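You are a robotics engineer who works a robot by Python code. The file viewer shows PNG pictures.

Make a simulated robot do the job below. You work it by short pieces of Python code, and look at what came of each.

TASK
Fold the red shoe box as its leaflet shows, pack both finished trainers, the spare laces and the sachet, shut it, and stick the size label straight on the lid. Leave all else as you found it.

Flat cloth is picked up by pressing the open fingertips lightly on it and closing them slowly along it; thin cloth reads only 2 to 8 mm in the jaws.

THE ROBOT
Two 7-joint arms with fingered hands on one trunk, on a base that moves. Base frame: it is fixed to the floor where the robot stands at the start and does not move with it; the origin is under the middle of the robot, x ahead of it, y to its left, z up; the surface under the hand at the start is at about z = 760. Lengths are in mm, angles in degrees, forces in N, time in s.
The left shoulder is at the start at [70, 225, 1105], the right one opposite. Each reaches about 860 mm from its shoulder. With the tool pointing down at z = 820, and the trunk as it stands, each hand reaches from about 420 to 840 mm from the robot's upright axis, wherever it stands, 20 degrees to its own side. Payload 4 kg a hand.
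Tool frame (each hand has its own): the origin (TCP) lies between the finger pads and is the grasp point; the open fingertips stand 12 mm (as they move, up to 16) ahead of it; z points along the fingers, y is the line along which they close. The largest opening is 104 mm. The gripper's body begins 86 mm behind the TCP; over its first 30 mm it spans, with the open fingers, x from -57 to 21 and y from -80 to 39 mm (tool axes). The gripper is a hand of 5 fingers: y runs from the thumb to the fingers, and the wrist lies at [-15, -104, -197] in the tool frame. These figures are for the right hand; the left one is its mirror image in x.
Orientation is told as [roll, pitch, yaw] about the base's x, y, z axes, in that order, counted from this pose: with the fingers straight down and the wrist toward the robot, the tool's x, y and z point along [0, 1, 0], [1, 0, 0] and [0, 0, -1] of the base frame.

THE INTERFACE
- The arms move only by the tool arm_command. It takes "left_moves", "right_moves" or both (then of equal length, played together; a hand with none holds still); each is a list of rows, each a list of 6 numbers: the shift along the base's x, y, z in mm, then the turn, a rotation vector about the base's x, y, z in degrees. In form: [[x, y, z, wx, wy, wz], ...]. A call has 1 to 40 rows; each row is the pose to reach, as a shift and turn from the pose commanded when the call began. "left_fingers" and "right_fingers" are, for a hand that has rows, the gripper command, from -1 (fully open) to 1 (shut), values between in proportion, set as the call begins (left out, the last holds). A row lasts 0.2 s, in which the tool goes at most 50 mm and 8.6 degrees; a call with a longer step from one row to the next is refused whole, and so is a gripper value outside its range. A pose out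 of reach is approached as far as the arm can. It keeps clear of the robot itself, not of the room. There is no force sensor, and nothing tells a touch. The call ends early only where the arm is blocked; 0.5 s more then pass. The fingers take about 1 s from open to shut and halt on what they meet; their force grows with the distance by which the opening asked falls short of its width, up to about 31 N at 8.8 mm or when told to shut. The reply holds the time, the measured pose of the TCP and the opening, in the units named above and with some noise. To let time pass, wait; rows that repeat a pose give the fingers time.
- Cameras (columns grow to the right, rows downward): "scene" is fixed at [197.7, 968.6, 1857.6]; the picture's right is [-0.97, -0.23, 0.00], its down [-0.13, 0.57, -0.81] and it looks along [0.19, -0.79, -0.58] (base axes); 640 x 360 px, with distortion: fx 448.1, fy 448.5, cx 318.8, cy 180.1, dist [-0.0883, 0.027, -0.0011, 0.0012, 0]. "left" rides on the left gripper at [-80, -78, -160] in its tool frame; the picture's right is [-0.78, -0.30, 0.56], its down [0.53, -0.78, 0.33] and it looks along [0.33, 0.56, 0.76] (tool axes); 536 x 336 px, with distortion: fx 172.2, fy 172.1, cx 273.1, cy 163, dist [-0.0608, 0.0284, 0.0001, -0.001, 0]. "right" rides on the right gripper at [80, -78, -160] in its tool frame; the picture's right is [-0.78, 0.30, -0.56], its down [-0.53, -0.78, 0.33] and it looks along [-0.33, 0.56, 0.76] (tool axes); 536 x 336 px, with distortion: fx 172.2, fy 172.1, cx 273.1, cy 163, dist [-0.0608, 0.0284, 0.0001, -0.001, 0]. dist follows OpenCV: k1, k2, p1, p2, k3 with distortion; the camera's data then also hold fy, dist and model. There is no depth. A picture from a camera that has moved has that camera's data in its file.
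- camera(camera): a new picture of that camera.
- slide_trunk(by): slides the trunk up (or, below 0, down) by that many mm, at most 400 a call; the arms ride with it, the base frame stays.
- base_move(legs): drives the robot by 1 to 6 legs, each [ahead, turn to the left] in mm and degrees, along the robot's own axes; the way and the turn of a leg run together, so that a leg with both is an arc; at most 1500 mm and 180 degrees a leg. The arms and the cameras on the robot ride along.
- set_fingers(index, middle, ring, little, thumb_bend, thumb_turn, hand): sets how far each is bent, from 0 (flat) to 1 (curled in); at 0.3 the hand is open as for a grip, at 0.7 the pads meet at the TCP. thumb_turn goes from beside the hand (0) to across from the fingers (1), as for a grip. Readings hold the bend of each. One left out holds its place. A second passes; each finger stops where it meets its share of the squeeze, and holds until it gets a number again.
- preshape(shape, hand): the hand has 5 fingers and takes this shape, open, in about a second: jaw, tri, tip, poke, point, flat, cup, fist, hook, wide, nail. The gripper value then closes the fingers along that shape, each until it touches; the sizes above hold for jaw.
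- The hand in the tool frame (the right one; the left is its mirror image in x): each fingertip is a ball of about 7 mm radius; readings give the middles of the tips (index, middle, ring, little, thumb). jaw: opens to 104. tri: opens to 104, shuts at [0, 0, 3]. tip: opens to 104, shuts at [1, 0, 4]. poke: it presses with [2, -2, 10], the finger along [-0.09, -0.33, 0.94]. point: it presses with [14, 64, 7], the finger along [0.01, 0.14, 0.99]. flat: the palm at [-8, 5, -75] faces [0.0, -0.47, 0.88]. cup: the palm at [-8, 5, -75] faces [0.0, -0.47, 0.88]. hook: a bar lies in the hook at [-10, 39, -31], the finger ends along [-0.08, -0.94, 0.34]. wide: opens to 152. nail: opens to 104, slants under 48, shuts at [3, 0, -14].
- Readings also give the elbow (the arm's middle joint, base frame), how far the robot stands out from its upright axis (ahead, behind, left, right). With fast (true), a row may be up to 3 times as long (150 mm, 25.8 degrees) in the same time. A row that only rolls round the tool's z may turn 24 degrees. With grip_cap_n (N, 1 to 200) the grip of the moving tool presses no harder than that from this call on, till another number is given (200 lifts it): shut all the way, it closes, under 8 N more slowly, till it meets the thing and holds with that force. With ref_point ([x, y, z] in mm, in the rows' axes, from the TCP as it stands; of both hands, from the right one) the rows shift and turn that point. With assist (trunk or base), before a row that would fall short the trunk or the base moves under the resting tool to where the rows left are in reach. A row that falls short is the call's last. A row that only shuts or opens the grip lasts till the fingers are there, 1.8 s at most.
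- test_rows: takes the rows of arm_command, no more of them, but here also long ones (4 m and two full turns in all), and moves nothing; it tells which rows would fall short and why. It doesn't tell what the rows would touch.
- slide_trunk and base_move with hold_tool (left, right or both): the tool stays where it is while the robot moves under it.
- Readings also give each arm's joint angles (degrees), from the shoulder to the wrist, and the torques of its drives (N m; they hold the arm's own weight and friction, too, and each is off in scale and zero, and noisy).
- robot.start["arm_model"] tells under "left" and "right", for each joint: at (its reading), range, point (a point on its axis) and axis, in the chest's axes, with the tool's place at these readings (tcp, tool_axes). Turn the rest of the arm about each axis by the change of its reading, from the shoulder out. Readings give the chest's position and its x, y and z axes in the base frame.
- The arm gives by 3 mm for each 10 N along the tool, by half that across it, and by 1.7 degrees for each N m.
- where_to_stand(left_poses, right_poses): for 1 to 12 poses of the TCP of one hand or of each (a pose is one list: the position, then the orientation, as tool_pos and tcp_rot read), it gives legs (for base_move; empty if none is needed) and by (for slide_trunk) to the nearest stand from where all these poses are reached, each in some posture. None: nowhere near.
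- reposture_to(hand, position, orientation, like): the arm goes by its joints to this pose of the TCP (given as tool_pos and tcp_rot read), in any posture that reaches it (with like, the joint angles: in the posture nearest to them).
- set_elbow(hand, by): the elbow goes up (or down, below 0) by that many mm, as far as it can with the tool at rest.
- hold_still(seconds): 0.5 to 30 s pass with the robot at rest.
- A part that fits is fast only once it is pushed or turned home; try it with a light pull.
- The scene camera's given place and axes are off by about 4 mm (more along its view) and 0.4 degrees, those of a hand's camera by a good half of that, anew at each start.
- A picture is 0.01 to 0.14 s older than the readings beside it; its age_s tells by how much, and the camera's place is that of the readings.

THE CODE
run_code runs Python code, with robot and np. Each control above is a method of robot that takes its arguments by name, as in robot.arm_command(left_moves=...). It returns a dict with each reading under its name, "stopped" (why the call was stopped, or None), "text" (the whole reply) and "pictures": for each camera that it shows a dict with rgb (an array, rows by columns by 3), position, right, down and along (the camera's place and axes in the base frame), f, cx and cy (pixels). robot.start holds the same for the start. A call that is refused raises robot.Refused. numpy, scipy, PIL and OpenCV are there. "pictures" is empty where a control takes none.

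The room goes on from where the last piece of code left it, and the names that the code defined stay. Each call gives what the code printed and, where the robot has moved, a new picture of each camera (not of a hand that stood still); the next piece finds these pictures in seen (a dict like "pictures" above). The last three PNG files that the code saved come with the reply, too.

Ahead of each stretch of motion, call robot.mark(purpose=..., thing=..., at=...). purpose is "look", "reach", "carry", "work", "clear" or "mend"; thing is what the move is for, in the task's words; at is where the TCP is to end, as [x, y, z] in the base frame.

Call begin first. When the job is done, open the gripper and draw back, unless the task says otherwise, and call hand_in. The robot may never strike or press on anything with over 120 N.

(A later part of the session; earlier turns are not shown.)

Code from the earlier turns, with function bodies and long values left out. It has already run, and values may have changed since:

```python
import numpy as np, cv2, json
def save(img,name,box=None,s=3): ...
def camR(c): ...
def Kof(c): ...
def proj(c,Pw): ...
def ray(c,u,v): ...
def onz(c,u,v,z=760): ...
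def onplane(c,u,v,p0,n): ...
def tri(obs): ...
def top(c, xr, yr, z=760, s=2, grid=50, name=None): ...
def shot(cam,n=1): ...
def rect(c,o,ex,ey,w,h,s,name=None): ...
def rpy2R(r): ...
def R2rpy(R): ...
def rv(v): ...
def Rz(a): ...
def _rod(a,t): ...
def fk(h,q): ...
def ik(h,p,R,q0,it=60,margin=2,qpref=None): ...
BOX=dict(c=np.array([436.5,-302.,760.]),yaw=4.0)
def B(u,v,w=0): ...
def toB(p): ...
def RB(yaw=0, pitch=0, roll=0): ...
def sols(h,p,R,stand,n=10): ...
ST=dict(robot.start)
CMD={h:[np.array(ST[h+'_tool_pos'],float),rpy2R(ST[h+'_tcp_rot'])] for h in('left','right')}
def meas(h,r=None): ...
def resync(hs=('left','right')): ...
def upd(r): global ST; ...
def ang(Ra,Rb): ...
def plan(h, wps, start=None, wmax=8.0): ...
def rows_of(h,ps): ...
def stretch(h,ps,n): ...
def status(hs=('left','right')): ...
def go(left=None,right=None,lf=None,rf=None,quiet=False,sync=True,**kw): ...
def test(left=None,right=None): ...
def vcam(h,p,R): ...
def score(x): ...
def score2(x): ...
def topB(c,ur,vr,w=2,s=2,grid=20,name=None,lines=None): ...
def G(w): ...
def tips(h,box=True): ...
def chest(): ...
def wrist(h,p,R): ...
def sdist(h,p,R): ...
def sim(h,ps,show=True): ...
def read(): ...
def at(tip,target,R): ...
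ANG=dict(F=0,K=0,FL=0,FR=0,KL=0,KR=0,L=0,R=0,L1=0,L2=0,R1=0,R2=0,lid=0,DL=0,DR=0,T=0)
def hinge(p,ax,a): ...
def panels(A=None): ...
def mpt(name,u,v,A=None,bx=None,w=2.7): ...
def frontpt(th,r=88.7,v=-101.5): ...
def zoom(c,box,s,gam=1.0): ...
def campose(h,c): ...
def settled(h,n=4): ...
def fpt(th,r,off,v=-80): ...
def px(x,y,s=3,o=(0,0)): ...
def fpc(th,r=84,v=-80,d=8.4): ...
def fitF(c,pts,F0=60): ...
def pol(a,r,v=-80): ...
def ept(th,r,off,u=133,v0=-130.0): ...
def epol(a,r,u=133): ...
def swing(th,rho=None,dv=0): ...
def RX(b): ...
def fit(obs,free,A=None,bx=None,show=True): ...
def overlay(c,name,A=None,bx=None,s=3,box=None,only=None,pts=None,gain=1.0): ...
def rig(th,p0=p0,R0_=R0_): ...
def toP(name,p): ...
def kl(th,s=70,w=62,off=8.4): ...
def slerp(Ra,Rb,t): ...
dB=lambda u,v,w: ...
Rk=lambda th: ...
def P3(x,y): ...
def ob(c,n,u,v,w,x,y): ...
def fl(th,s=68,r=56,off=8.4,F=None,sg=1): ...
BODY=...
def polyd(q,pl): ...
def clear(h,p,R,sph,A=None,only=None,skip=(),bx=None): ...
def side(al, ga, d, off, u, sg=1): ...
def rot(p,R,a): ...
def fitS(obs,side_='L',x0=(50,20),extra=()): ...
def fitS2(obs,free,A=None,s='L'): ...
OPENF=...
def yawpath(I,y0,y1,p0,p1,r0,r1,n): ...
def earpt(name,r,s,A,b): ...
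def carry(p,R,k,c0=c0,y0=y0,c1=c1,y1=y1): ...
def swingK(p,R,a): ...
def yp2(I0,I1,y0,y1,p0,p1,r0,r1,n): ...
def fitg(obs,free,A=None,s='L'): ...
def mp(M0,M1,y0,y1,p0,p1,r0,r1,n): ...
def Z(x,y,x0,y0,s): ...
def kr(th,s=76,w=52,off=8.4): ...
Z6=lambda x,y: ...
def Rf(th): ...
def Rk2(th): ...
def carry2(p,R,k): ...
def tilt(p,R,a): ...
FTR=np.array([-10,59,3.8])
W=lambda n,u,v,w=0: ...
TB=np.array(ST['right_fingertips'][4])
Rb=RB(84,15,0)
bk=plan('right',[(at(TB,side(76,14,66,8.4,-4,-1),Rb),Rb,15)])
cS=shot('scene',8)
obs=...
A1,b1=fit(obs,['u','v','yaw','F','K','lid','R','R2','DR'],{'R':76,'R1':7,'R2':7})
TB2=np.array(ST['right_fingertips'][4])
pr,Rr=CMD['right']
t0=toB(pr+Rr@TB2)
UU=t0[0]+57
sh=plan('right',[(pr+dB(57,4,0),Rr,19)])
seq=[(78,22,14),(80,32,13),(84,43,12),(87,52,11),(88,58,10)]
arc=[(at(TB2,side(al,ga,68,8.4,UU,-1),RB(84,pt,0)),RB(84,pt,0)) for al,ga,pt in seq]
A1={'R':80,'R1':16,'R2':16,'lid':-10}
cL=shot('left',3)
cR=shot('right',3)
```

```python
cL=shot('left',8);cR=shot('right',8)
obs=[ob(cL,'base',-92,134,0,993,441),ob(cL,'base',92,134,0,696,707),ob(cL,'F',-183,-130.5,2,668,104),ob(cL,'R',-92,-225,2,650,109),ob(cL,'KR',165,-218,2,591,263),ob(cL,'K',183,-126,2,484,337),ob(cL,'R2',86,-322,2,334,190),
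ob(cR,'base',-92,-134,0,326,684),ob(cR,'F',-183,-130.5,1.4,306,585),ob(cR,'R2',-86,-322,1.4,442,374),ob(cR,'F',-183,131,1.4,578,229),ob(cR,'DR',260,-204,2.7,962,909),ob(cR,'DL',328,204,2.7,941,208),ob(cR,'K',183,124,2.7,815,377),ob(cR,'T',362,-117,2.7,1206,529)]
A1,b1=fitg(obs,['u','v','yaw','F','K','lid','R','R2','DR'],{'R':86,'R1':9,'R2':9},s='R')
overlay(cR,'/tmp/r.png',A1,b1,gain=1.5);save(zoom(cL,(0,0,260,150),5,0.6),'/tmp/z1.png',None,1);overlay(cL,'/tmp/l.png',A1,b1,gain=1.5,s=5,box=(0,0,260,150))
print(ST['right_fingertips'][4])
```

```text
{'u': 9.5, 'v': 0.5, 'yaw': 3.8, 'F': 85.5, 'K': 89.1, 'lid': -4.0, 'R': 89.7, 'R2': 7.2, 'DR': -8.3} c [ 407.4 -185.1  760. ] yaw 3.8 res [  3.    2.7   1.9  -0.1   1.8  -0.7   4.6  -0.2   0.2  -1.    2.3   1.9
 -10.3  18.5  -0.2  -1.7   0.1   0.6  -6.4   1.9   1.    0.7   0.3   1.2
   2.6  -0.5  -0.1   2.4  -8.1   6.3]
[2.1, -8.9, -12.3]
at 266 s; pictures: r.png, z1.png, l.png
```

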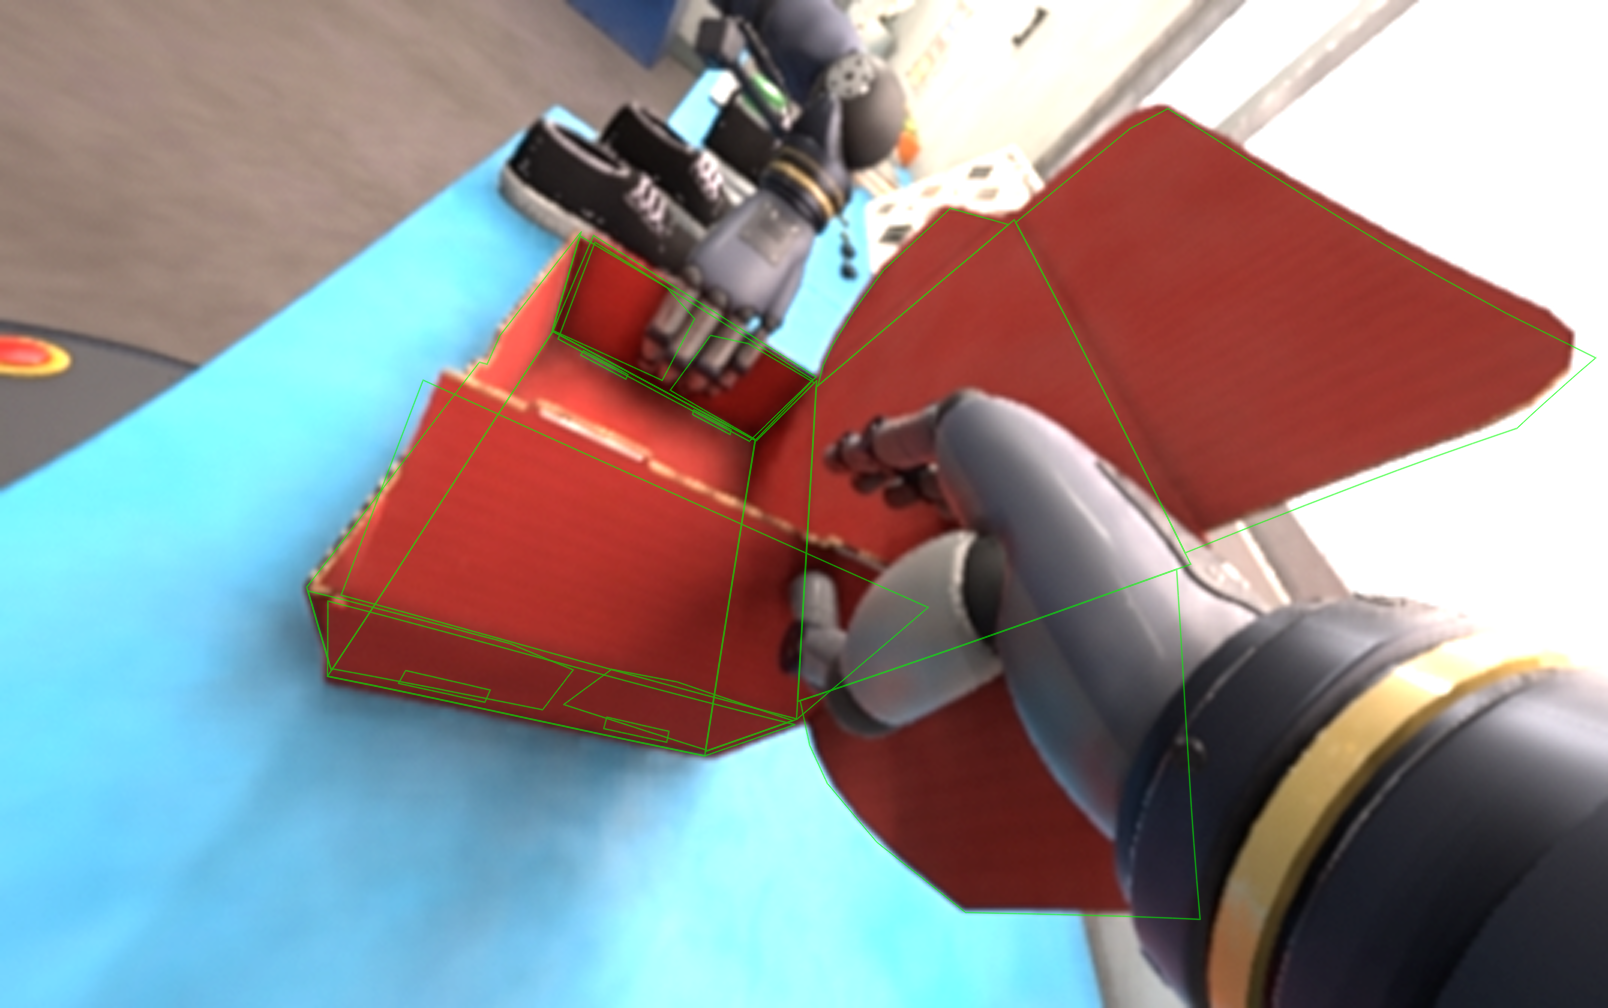

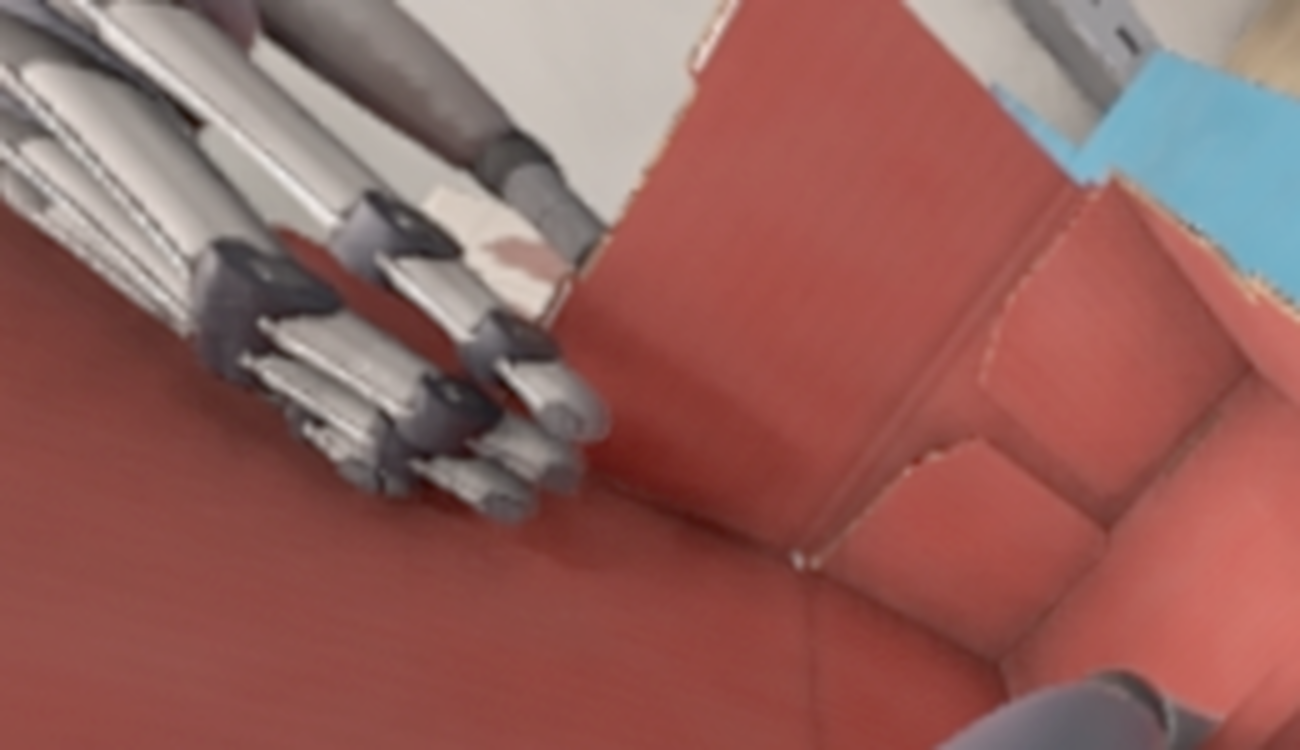

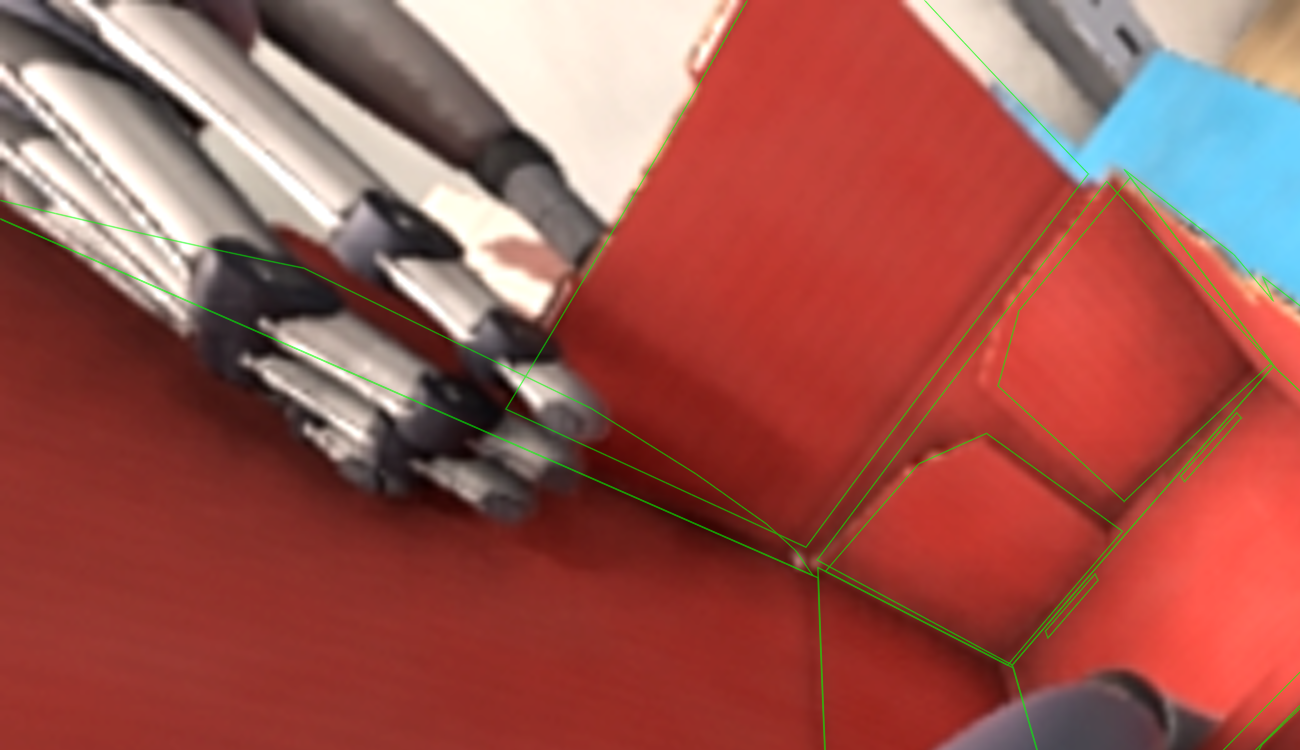

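```python
BOX.update(c=b1['c'].copy(),yaw=b1['yaw']);ANG.update(F=85.5,K=89.5,lid=-4,DR=-8)
pr,Rr=CMD['right'];s0=side(90,18,68,8.4,0,-1)
arc=[(pr+side(90,g,68,8.4,0,-1)-s0+dB(1,0,0),Rr) for g in(27,37,48,60)]
robot.mark(purpose='work',thing='red shoe box: right inner wall over',at=arc[-1][0].round().tolist())
go(right=arc[:2]);e=toB(meas('right')[0])-toB(CMD['right'][0]);print(tips('right')[4],ST['right_fingertips'][4])
if e[1]>-2 and ST['right_fingertips'][4][1]>-25: go(right=arc[2:])
status(('left',));print(ST['right_bend'],tips('right'),ST['right_fingertips'][4])
A1={'R':90,'R1':30,'R2':30}
cL=shot('left',3);cR=shot('right',3)
overlay(cL,'/tmp/l.png',A1,gain=1.3);overlay(cR,'/tmp/r.png',A1,gain=1.3)
```

```text
right box [ 42.6 -86.6 159.6] pos [ 455.6 -268.7  919.6] rpy [-0.1, -12.9, 84.1] err [ 0.8  0.9 -0.5] 0.2 w 52.5 q [47, 50, -48, 103, 99, -63, -45] elb [223, -618, 1037]
[ 45.9 -95.6 171.3] [-4.8, -5.5, -13.3]
right box [ 42.6 -66.4 142.3] pos [ 454.3 -248.5  902.3] rpy [-0.2, -13.0, 84.1] err [ 0.8 -0.4  0.7] 0.2 w 51.6 q [46, 47, -50, 102, 96, -61, -44] elb [229, -606, 1026]
left box [-12.1 147.6  31.7] pos [385.6 -38.6 791.7] rpy [0.2, -0.2, -96.2] err [-0.   1.   3.7] 0.5 w 15.7 q [44, 39, -60, 98, 86, -69, -57] elb [179, 271, 995]
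[0.3, 0.3, 0.3, 0.31, 1.0, 1.0] [[ 46.2  -9.2 152.6]
 [ 63.4 -11.1 151.4]
 [ 78.9 -14.1 155.1]
 [ 92.6 -23.2 173.9]
 [ 46.3 -74.7 154.4]] [-5.1, -4.7, -13.5]
at 268 s; pictures: scene, right, l.png, r.png
```

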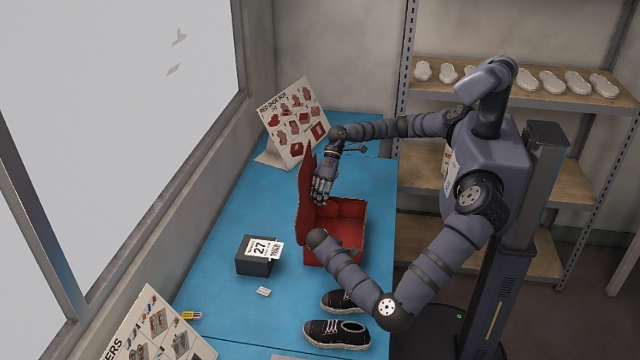

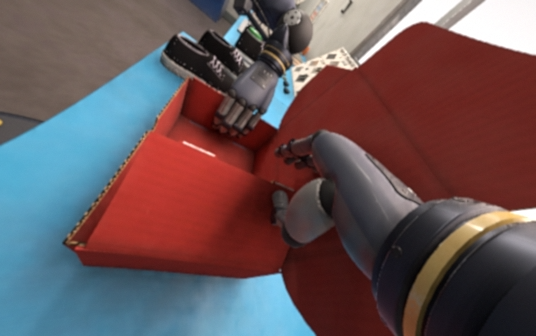

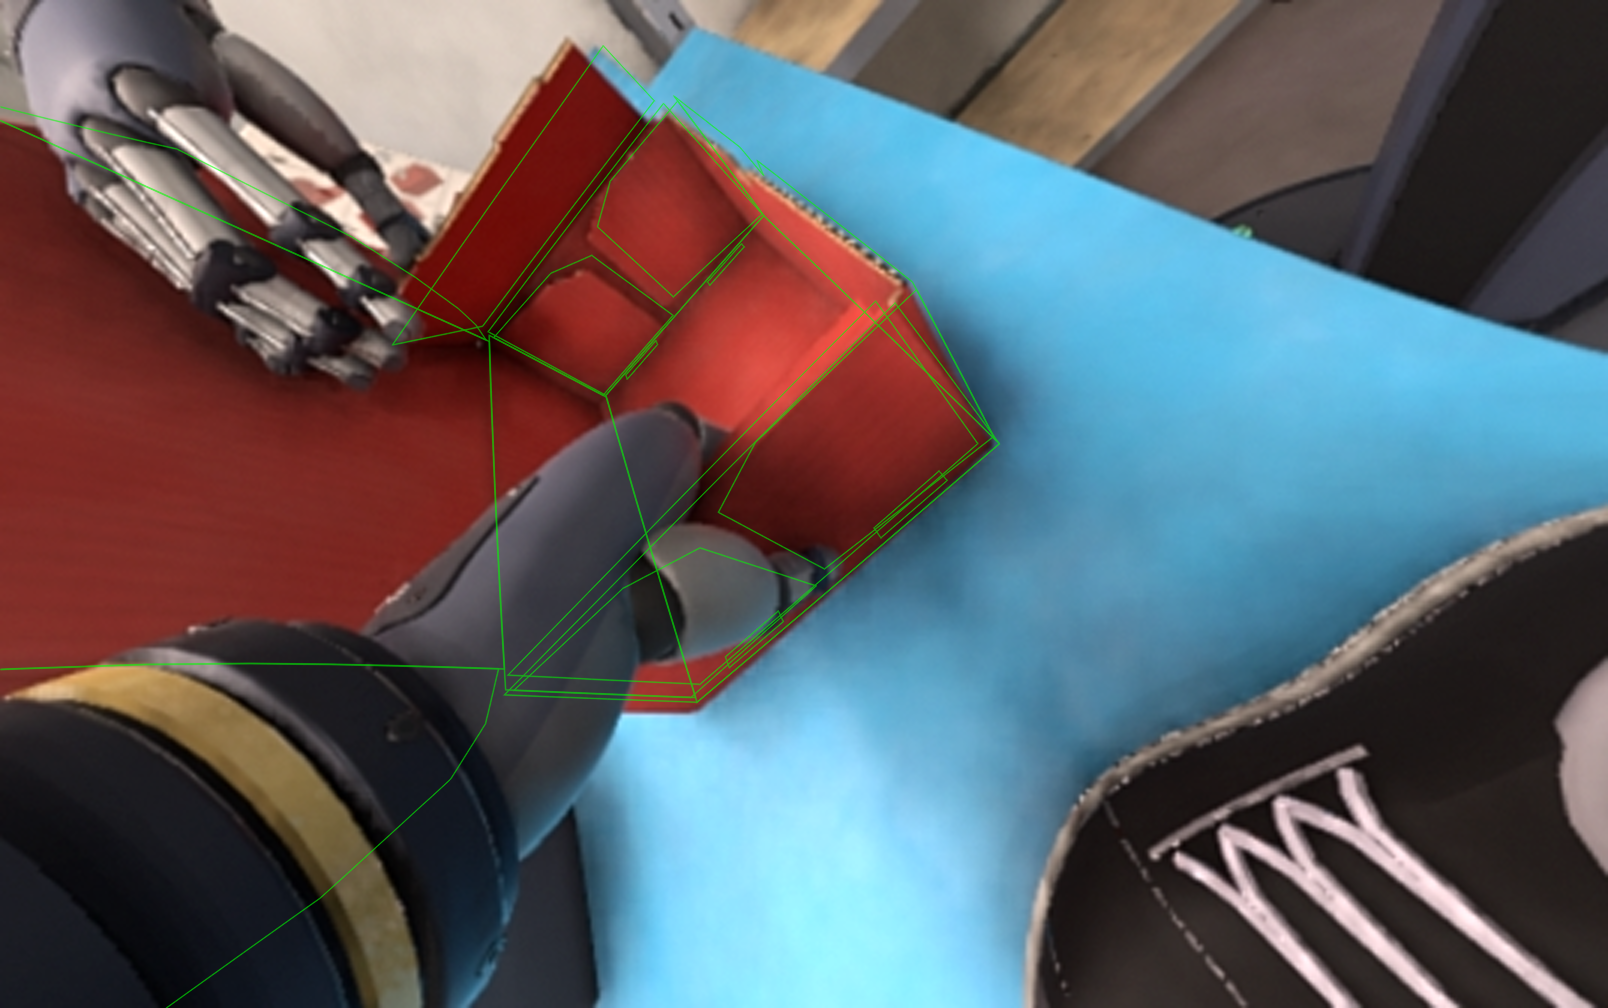

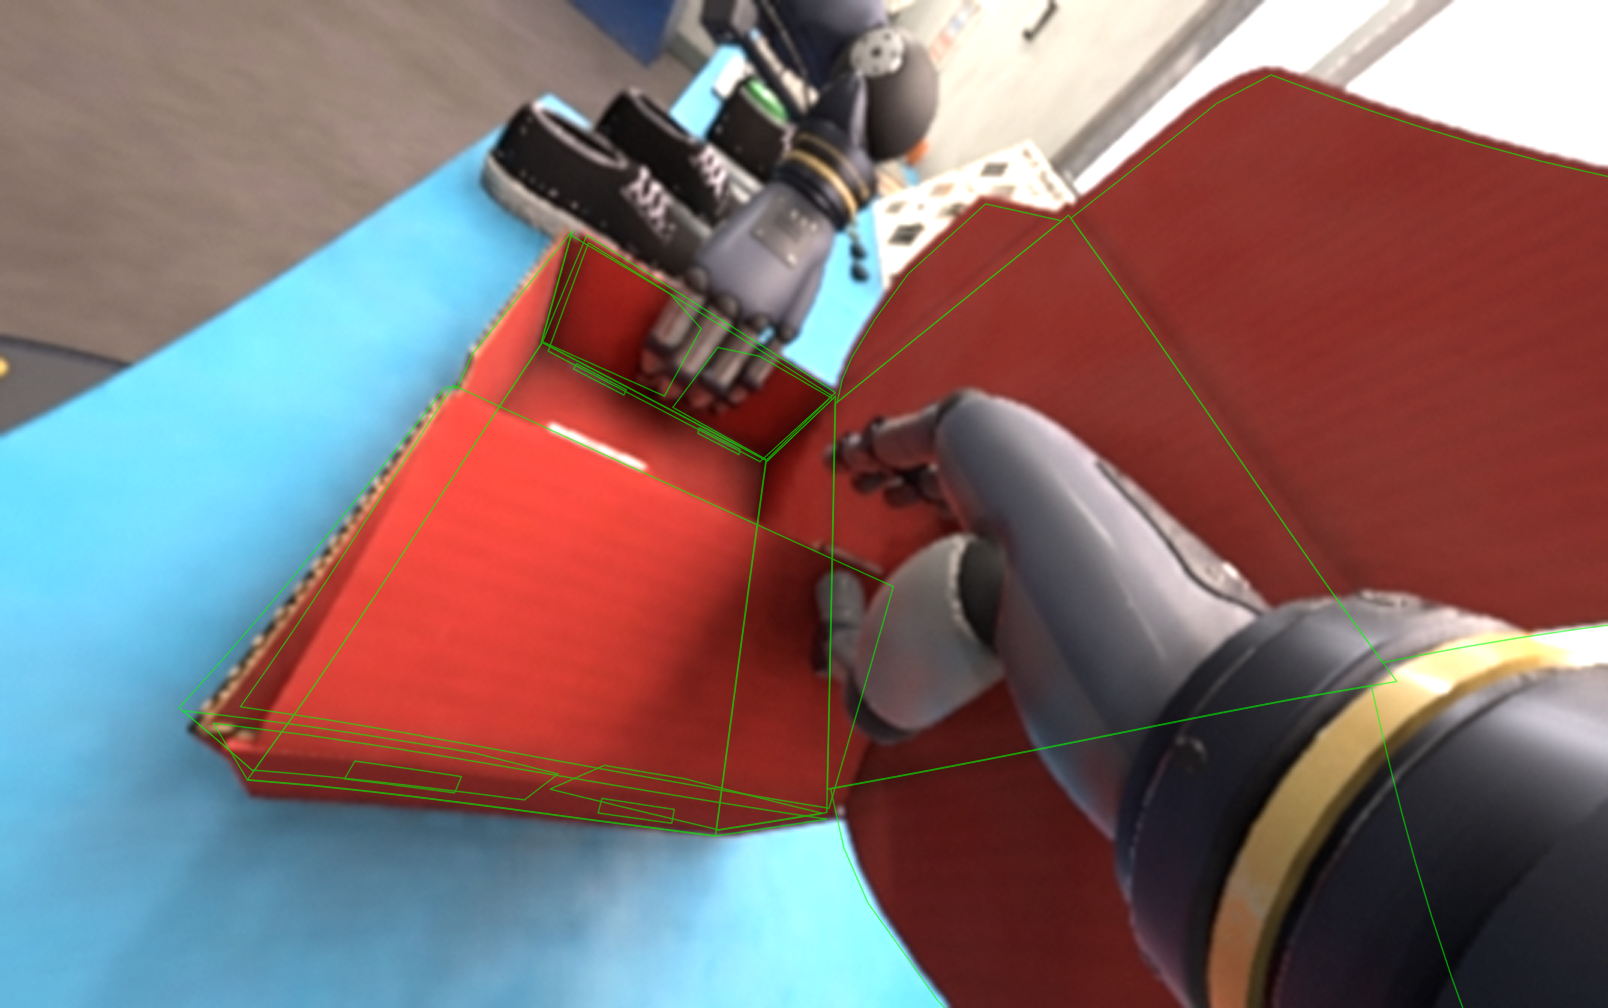

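```python
BOX.update(c=BOX['c']+dB(1.5,0,0),yaw=BOX['yaw']+0.8)
pr,Rr=CMD['right'];CT=np.array([-3,-20,0.]);s0=side(89,53,68,8.4,0,-1);c0=pr+Rr@CT;print(toB(c0),toB(s0))
bk=[]
for al,ga,pt,du in[(87,42,14,0),(79,36,15,-1),(68,32,17,-2),(57,29,19,-3),(46,26,21,-4),(38,22,24,-6)]:
    R=RB(80,pt,0);bk.append((at(CT,c0+side(al,ga,68,8.4,0,-1)-s0+dB(du,0,0),R),R))
R35=RB(86,35,0)
bk+=plan('right',[(at(FTR,B(40,-205,182),RB(83,30,0)),RB(83,30,0),40),(at(FTR,B(22,-255,176),R35),R35,40),(at(FTR,B(15,-266,135),R35),R35,42)],bk[-1])
print([toB(p+R@FTR).round().tolist() for p,R in bk],wrist('right',*bk[-1]).round())
o=sim('right',bk,show=False);print(o[-3:]);r=test(right=bk)
if 'every row is in reach' in r['text']:
    robot.mark(purpose='reach',thing='red shoe box: right inner wall',at=bk[-1][0].round().tolist())
    go(right=bk)
    upd(robot.set_fingers(thumb_bend=0.66,thumb_turn=1,hand='right'));print(ST['right_bend'],ST['right_fingertips'],tips('right'))
    A1={'R':44,'R1':13,'R2':13}
    cL=shot('left',3);cR=shot('right',3)
    overlay(cL,'/tmp/l.png',A1,gain=1.3);overlay(cR,'/tmp/r.png',A1,gain=1.3)
```

```text
[ 38.77664688 -86.23751571 137.0673586 ] [-4.41567773e-17 -8.36093800e+01  1.47285770e+02]
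[[59.0, -27.0, 162.0], [58.0, -56.0, 169.0], [57.0, -93.0, 170.0], [56.0, -127.0, 163.0], [55.0, -159.0, 149.0], [52.0, -182.0, 136.0], [46.0, -193.0, 159.0], [40.0, -205.0, 182.0], [31.0, -230.0, 179.0], [22.0, -255.0, 176.0], [18.0, -260.0, 156.0], [15.0, -266.0, 135.0]] [ 452. -698.  966.]
[(547, 0, [30, 62, -30, 70, 138, -89, -95], [151, -666, 1044]), (555, 0, [29, 61, -30, 67, 138, -90, -98], [150, -663, 1037]), (563, 0, [28, 60, -31, 64, 137, -91, -101], [151, -659, 1031])]
every row is in reach
right fingertips at the last pose, as now bent (base frame): [[429.0, -449.0, 895.0], [446.0, -448.0, 895.0], [462.0, -449.0, 898.0], [477.0, -462.0, 912.0], [440.0, -511.0, 874.0]]
right box [   3.  -313.5  104.3] pos [ 436.8 -497.2  864.3] rpy [0.1, -35.2, 90.5] err [1.5 2.2 0. ] 0.2 w 52.0 q [28, 59, -30, 64, 136, -92, -101] elb [156, -656, 1029]
[0.3, 0.3, 0.3, 0.3, 0.66, 1.0] [[6.1, 57.8, 2.8], [-11.2, 58.5, 4.2], [-27.0, 59.0, 0.6], [-42.8, 56.5, -19.3], [-0.9, -12.8, 3.3]] [[   0.4 -264.5  135.6]
 [  17.8 -264.3  134.8]
 [  33.4 -267.   137.9]
 [  48.4 -281.5  152.7]
 [   3.3 -322.3   94.5]]
at 272 s; pictures: scene, right, l.png, r.png
```

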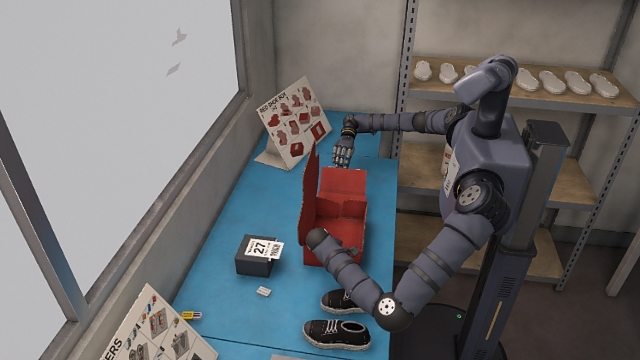

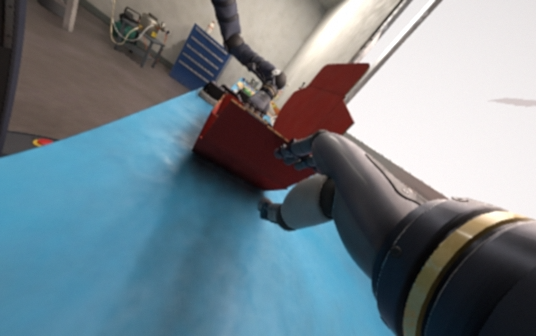

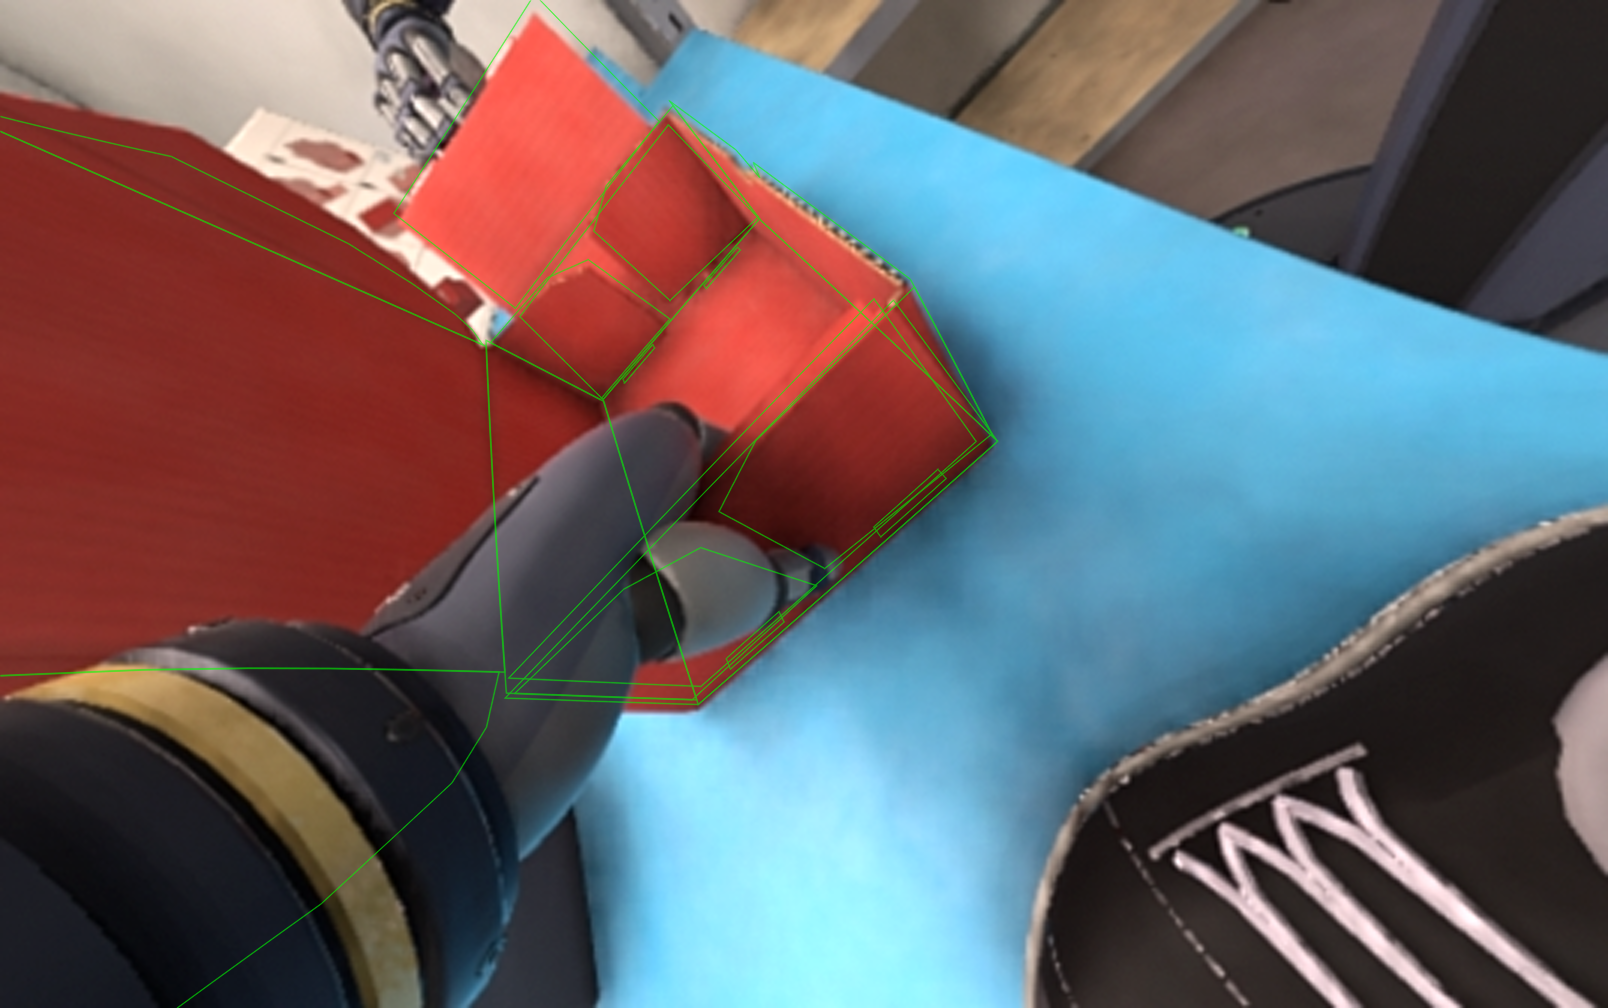

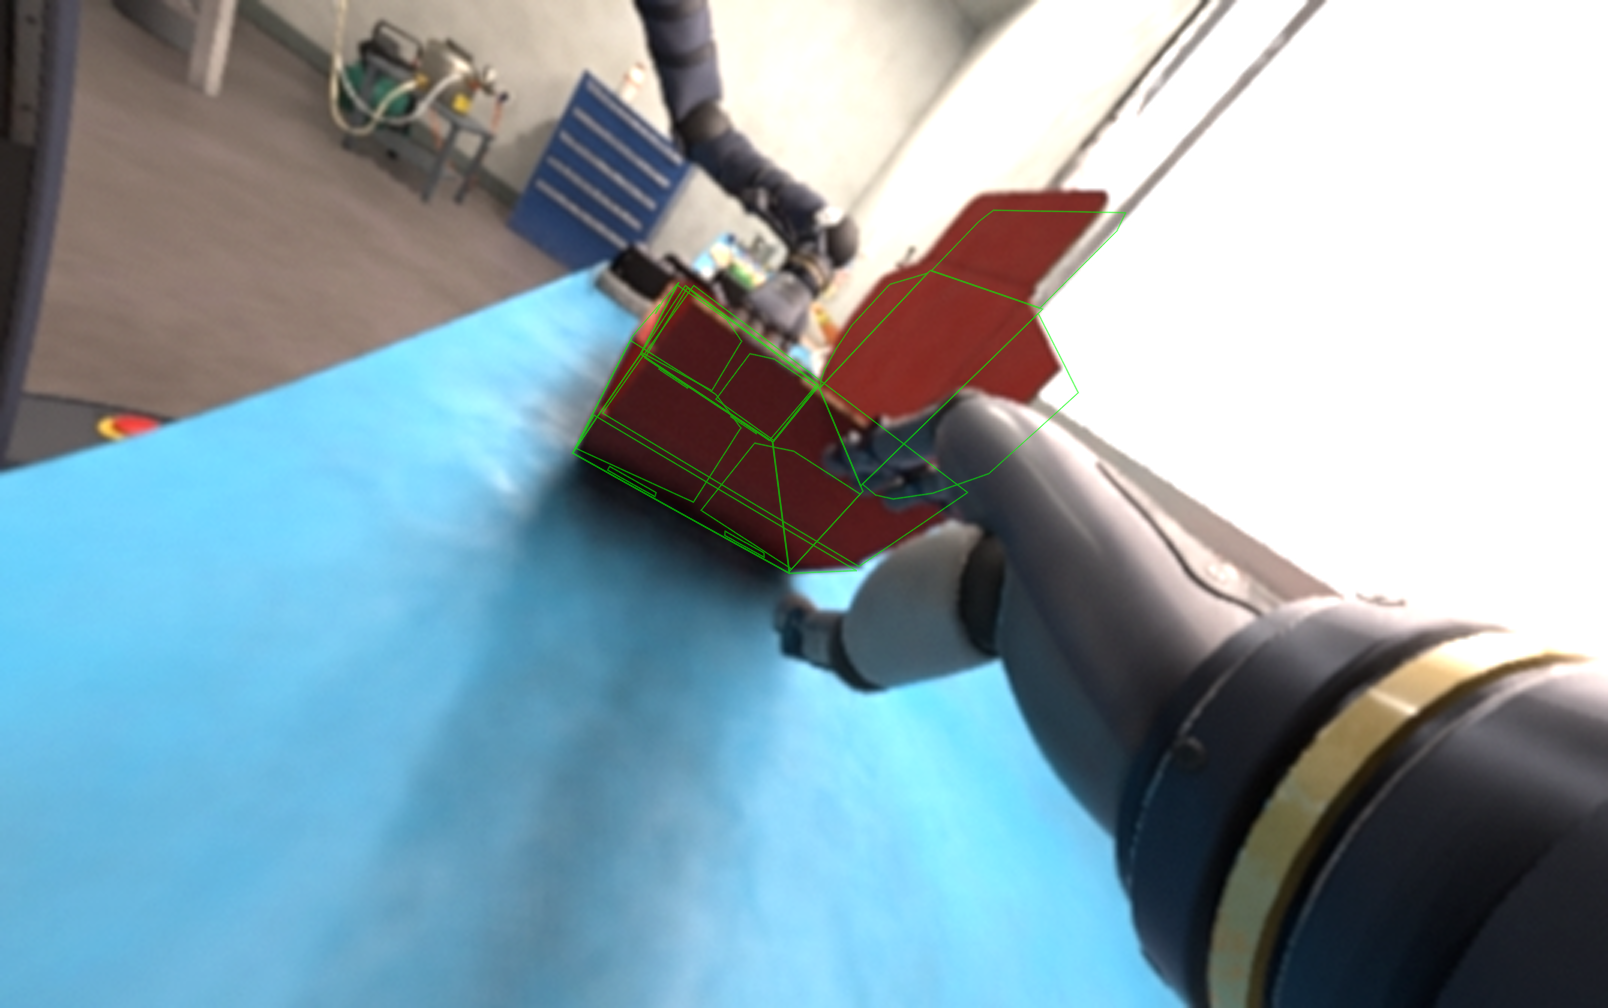

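```python
import inspect
print(BOX); print(ANG)
status()
```

```text
{'c': array([ 408.89220834, -184.97052804,  760.        ]), 'yaw': np.float64(4.562063466821844)}
{'F': 85.5, 'K': 89.5, 'FL': 90, 'FR': 90, 'KL': 90, 'KR': 94, 'L': 90, 'R': 0, 'L1': 90, 'L2': 90, 'R1': 0, 'R2': 0, 'lid': -4, 'DL': 0, 'DR': -8, 'T': 0}
left box [-11.6 147.8  31.8] pos [385.6 -38.6 791.8] rpy [0.3, -0.2, -96.2] err [-0.   1.   3.8] 0.5 w 15.8 q [44, 39, -61, 98, 86, -68, -57] elb [180, 272, 994]
right box [   3.1 -313.7  104.6] pos [ 436.9 -497.4  864.6] rpy [0.3, -35.1, 90.5] err [1.6 2.  0.3] 0.3 w 56.2 q [28, 59, -30, 64, 136, -91, -101] elb [156, -656, 1029]
at 272 s; pictures: none, as the robot has not moved
```

```python
cs=shot('scene',4);cr=shot('right',3);cl=shot('left',3)
A=dict(R=43,R1=12,R2=13,lid=0,DR=-5)
save(cs['rgb'],'s.png',(250,40,520,260),5)
overlay(cr,'r.png',A,s=3)
overlay(cl,'l.png',A,s=3)
```

```text
at 272 s; pictures: s.png, r.png, l.png
```

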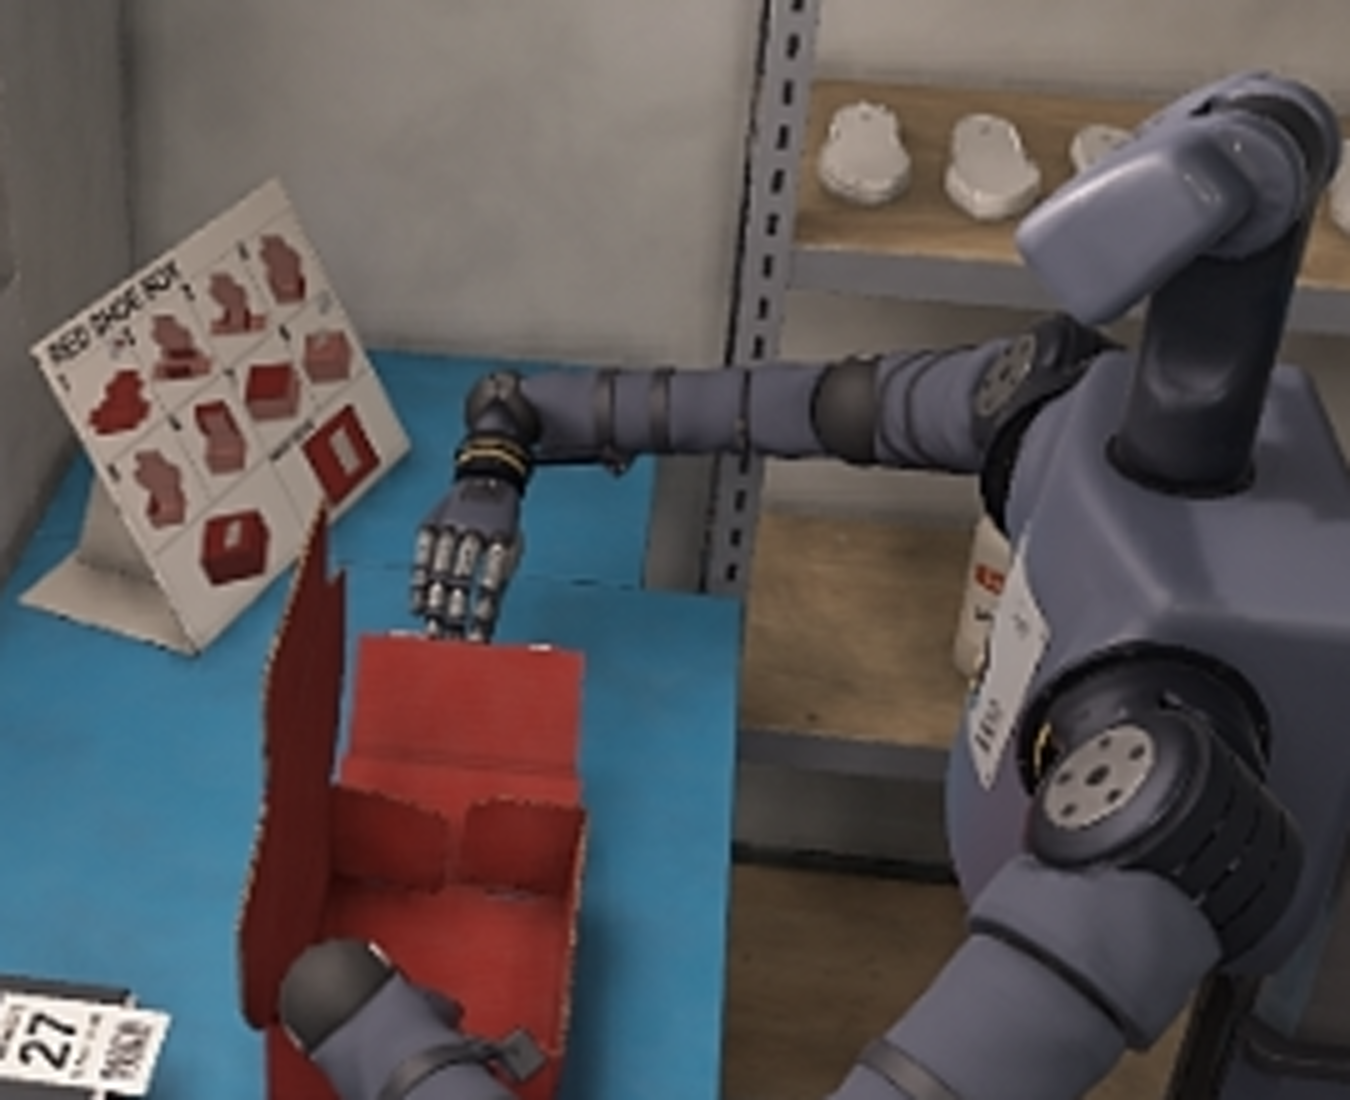

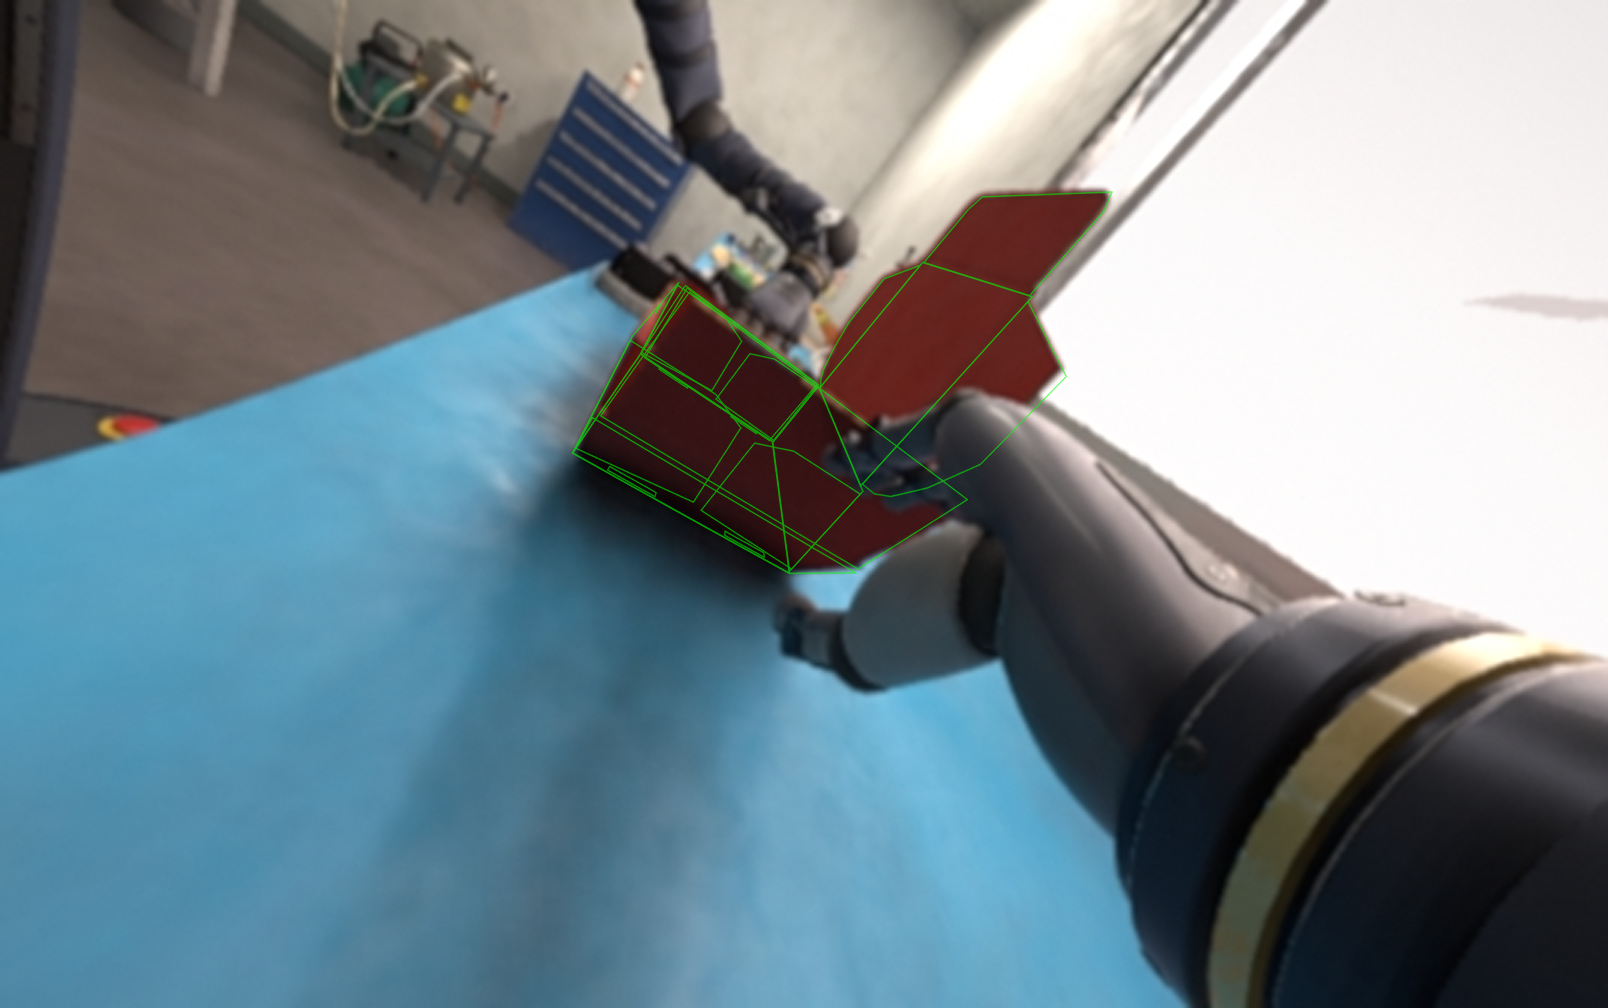

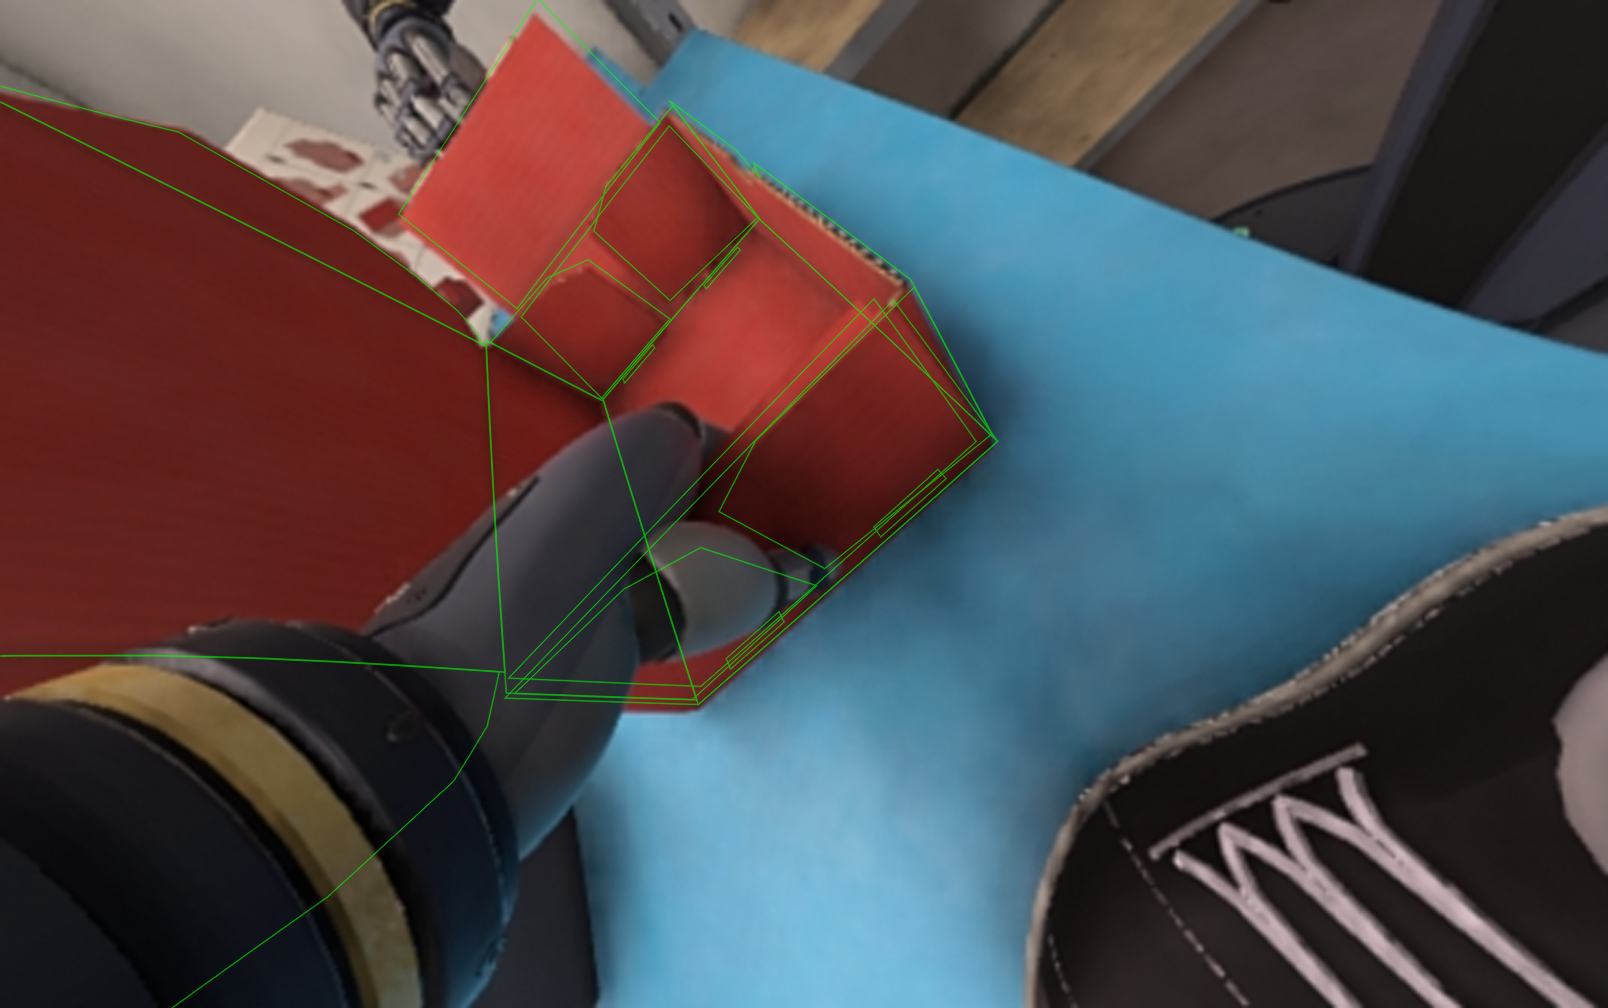

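```python
ANG.update(lid=0,DR=-5,R=43,R1=12,R2=13)
print(tips('right'));print(np.array(ST['right_fingertips']))
print(OPENF,BODY)
FTR=np.array([-10,59,3.8])
seq=[(43,26,57,35,22),(43,27,57,35,8.4),(52,34,57,35,8.4),(64,39,57,35,8.4),(70,42,57,35,8.4),(76,45,57,34,8.4),(85,52,56,32,8.4),(90,63,55,29,8.4),(90,76,54,26,8.4),(90,90,54,22,8.4),(90,103,55,19,8.4),(90,114,58,16,8.4),(90,124,63,13,8.4),(90,132,68,12,8.4)]
W=[]
for al,ga,d,pt,off in seq:
    R=RB(86,pt,0);p=at(FTR,side(al,ga,d,off,56,-1),R);W.append((p,R,20))
    t=toB(p+np.array(ST['right_fingertips'])@R.T)
    print(al,ga,toB(p).round(0),'little',t[3].round(0),'thumb',t[4].round(0),clear('right',p,R,{**OPENF,**BODY},only=('lid','DR','K')))
sim('right',plan('right',W)) if False else None
```

```text
[[   0.4 -264.5  135.6]
 [  17.8 -264.3  134.8]
 [  33.4 -267.   137.9]
 [  48.4 -281.5  152.7]
 [   3.3 -322.3   94.5]]
[[  6.1  57.8   2.8]
 [-11.2  58.5   4.2]
 [-27.   59.    0.6]
 [-42.8  56.5 -19.3]
 [ -0.9 -12.8   3.3]]
{'f1': (9, 57, -18, 8), 'f2': (-10, 58, -18, 8), 'f3': (-28, 58, -22, 8), 'q1': (10, 52, -42, 9), 'q2': (-9, 53, -44, 9), 'q3': (-27, 52, -48, 9), 'f4': (-43, 57, -19, 7), 't1': (0, -20, -22, 9)} {'k1': (12, 25, -85, 12), 'k2': (-7, 27, -88, 12), 'k3': (-27, 25, -92, 12), 'k4': (-46, 18, -98, 12), 'h1': (0, -15, -115, 24), 'h2': (-35, -15, -118, 24), 'h3': (-15, -60, -152, 40), 'wr': (-15, -104, -197, 45), 'tb': (3, -50, -100, 22), 'tm': (2, -55, -60, 16), 'cam': (80, -78, -160, 24)}
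43 26 [  43. -294.   84.] little [  88. -262.  132.] thumb [  43. -303.   74.] (62, 'f4', 'DR')
43 27 [  43. -281.   89.] little [  88. -249.  137.] thumb [  43. -289.   79.] (47, 'f4', 'DR')
52 34 [  43. -254.  105.] little [  88. -222.  153.] thumb [  43. -262.   95.] (18, 'f4', 'DR')
64 39 [  43. -219.  117.] little [  88. -187.  165.] thumb [  43. -228.  107.] (3, 'f4', 'DR')
70 42 [  43. -200.  119.] little [  88. -168.  167.] thumb [  43. -209.  109.] (1, 'f4', 'DR')
76 45 [  42. -182.  120.] little [  88. -149.  168.] thumb [  43. -191.  110.] (0, 'f4', 'DR')
85 52 [  42. -155.  115.] little [  88. -120.  161.] thumb [  43. -164.  105.] (-3, 'f4', 'lid')
90 63 [  42. -137.  106.] little [  88. -100.  150.] thumb [  43. -147.   97.] (-3, 'f4', 'lid')
90 76 [  42. -133.   97.] little [ 88. -94. 139.] thumb [  42. -143.   88.] (-3, 'f4', 'lid')
90 90 [  42. -130.   87.] little [ 88. -88. 127.] thumb [  42. -141.   80.] (-4, 'k4', 'DR')
90 103 [  42. -129.   77.] little [ 88. -85. 114.] thumb [  42. -140.   70.] (-5, 'k4', 'DR')
90 114 [  42. -128.   68.] little [ 88. -83. 102.] thumb [  42. -140.   61.] (-5, 'k4', 'DR')
90 124 [  42. -128.   58.] little [ 88. -81.  90.] thumb [  42. -140.   52.] (-6, 'k4', 'DR')
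90 132 [  42. -129.   48.] little [ 88. -81.  79.] thumb [  42. -141.   42.] (-7, 'k4', 'DR')
at 272 s; pictures: none, as the robot has not moved
```

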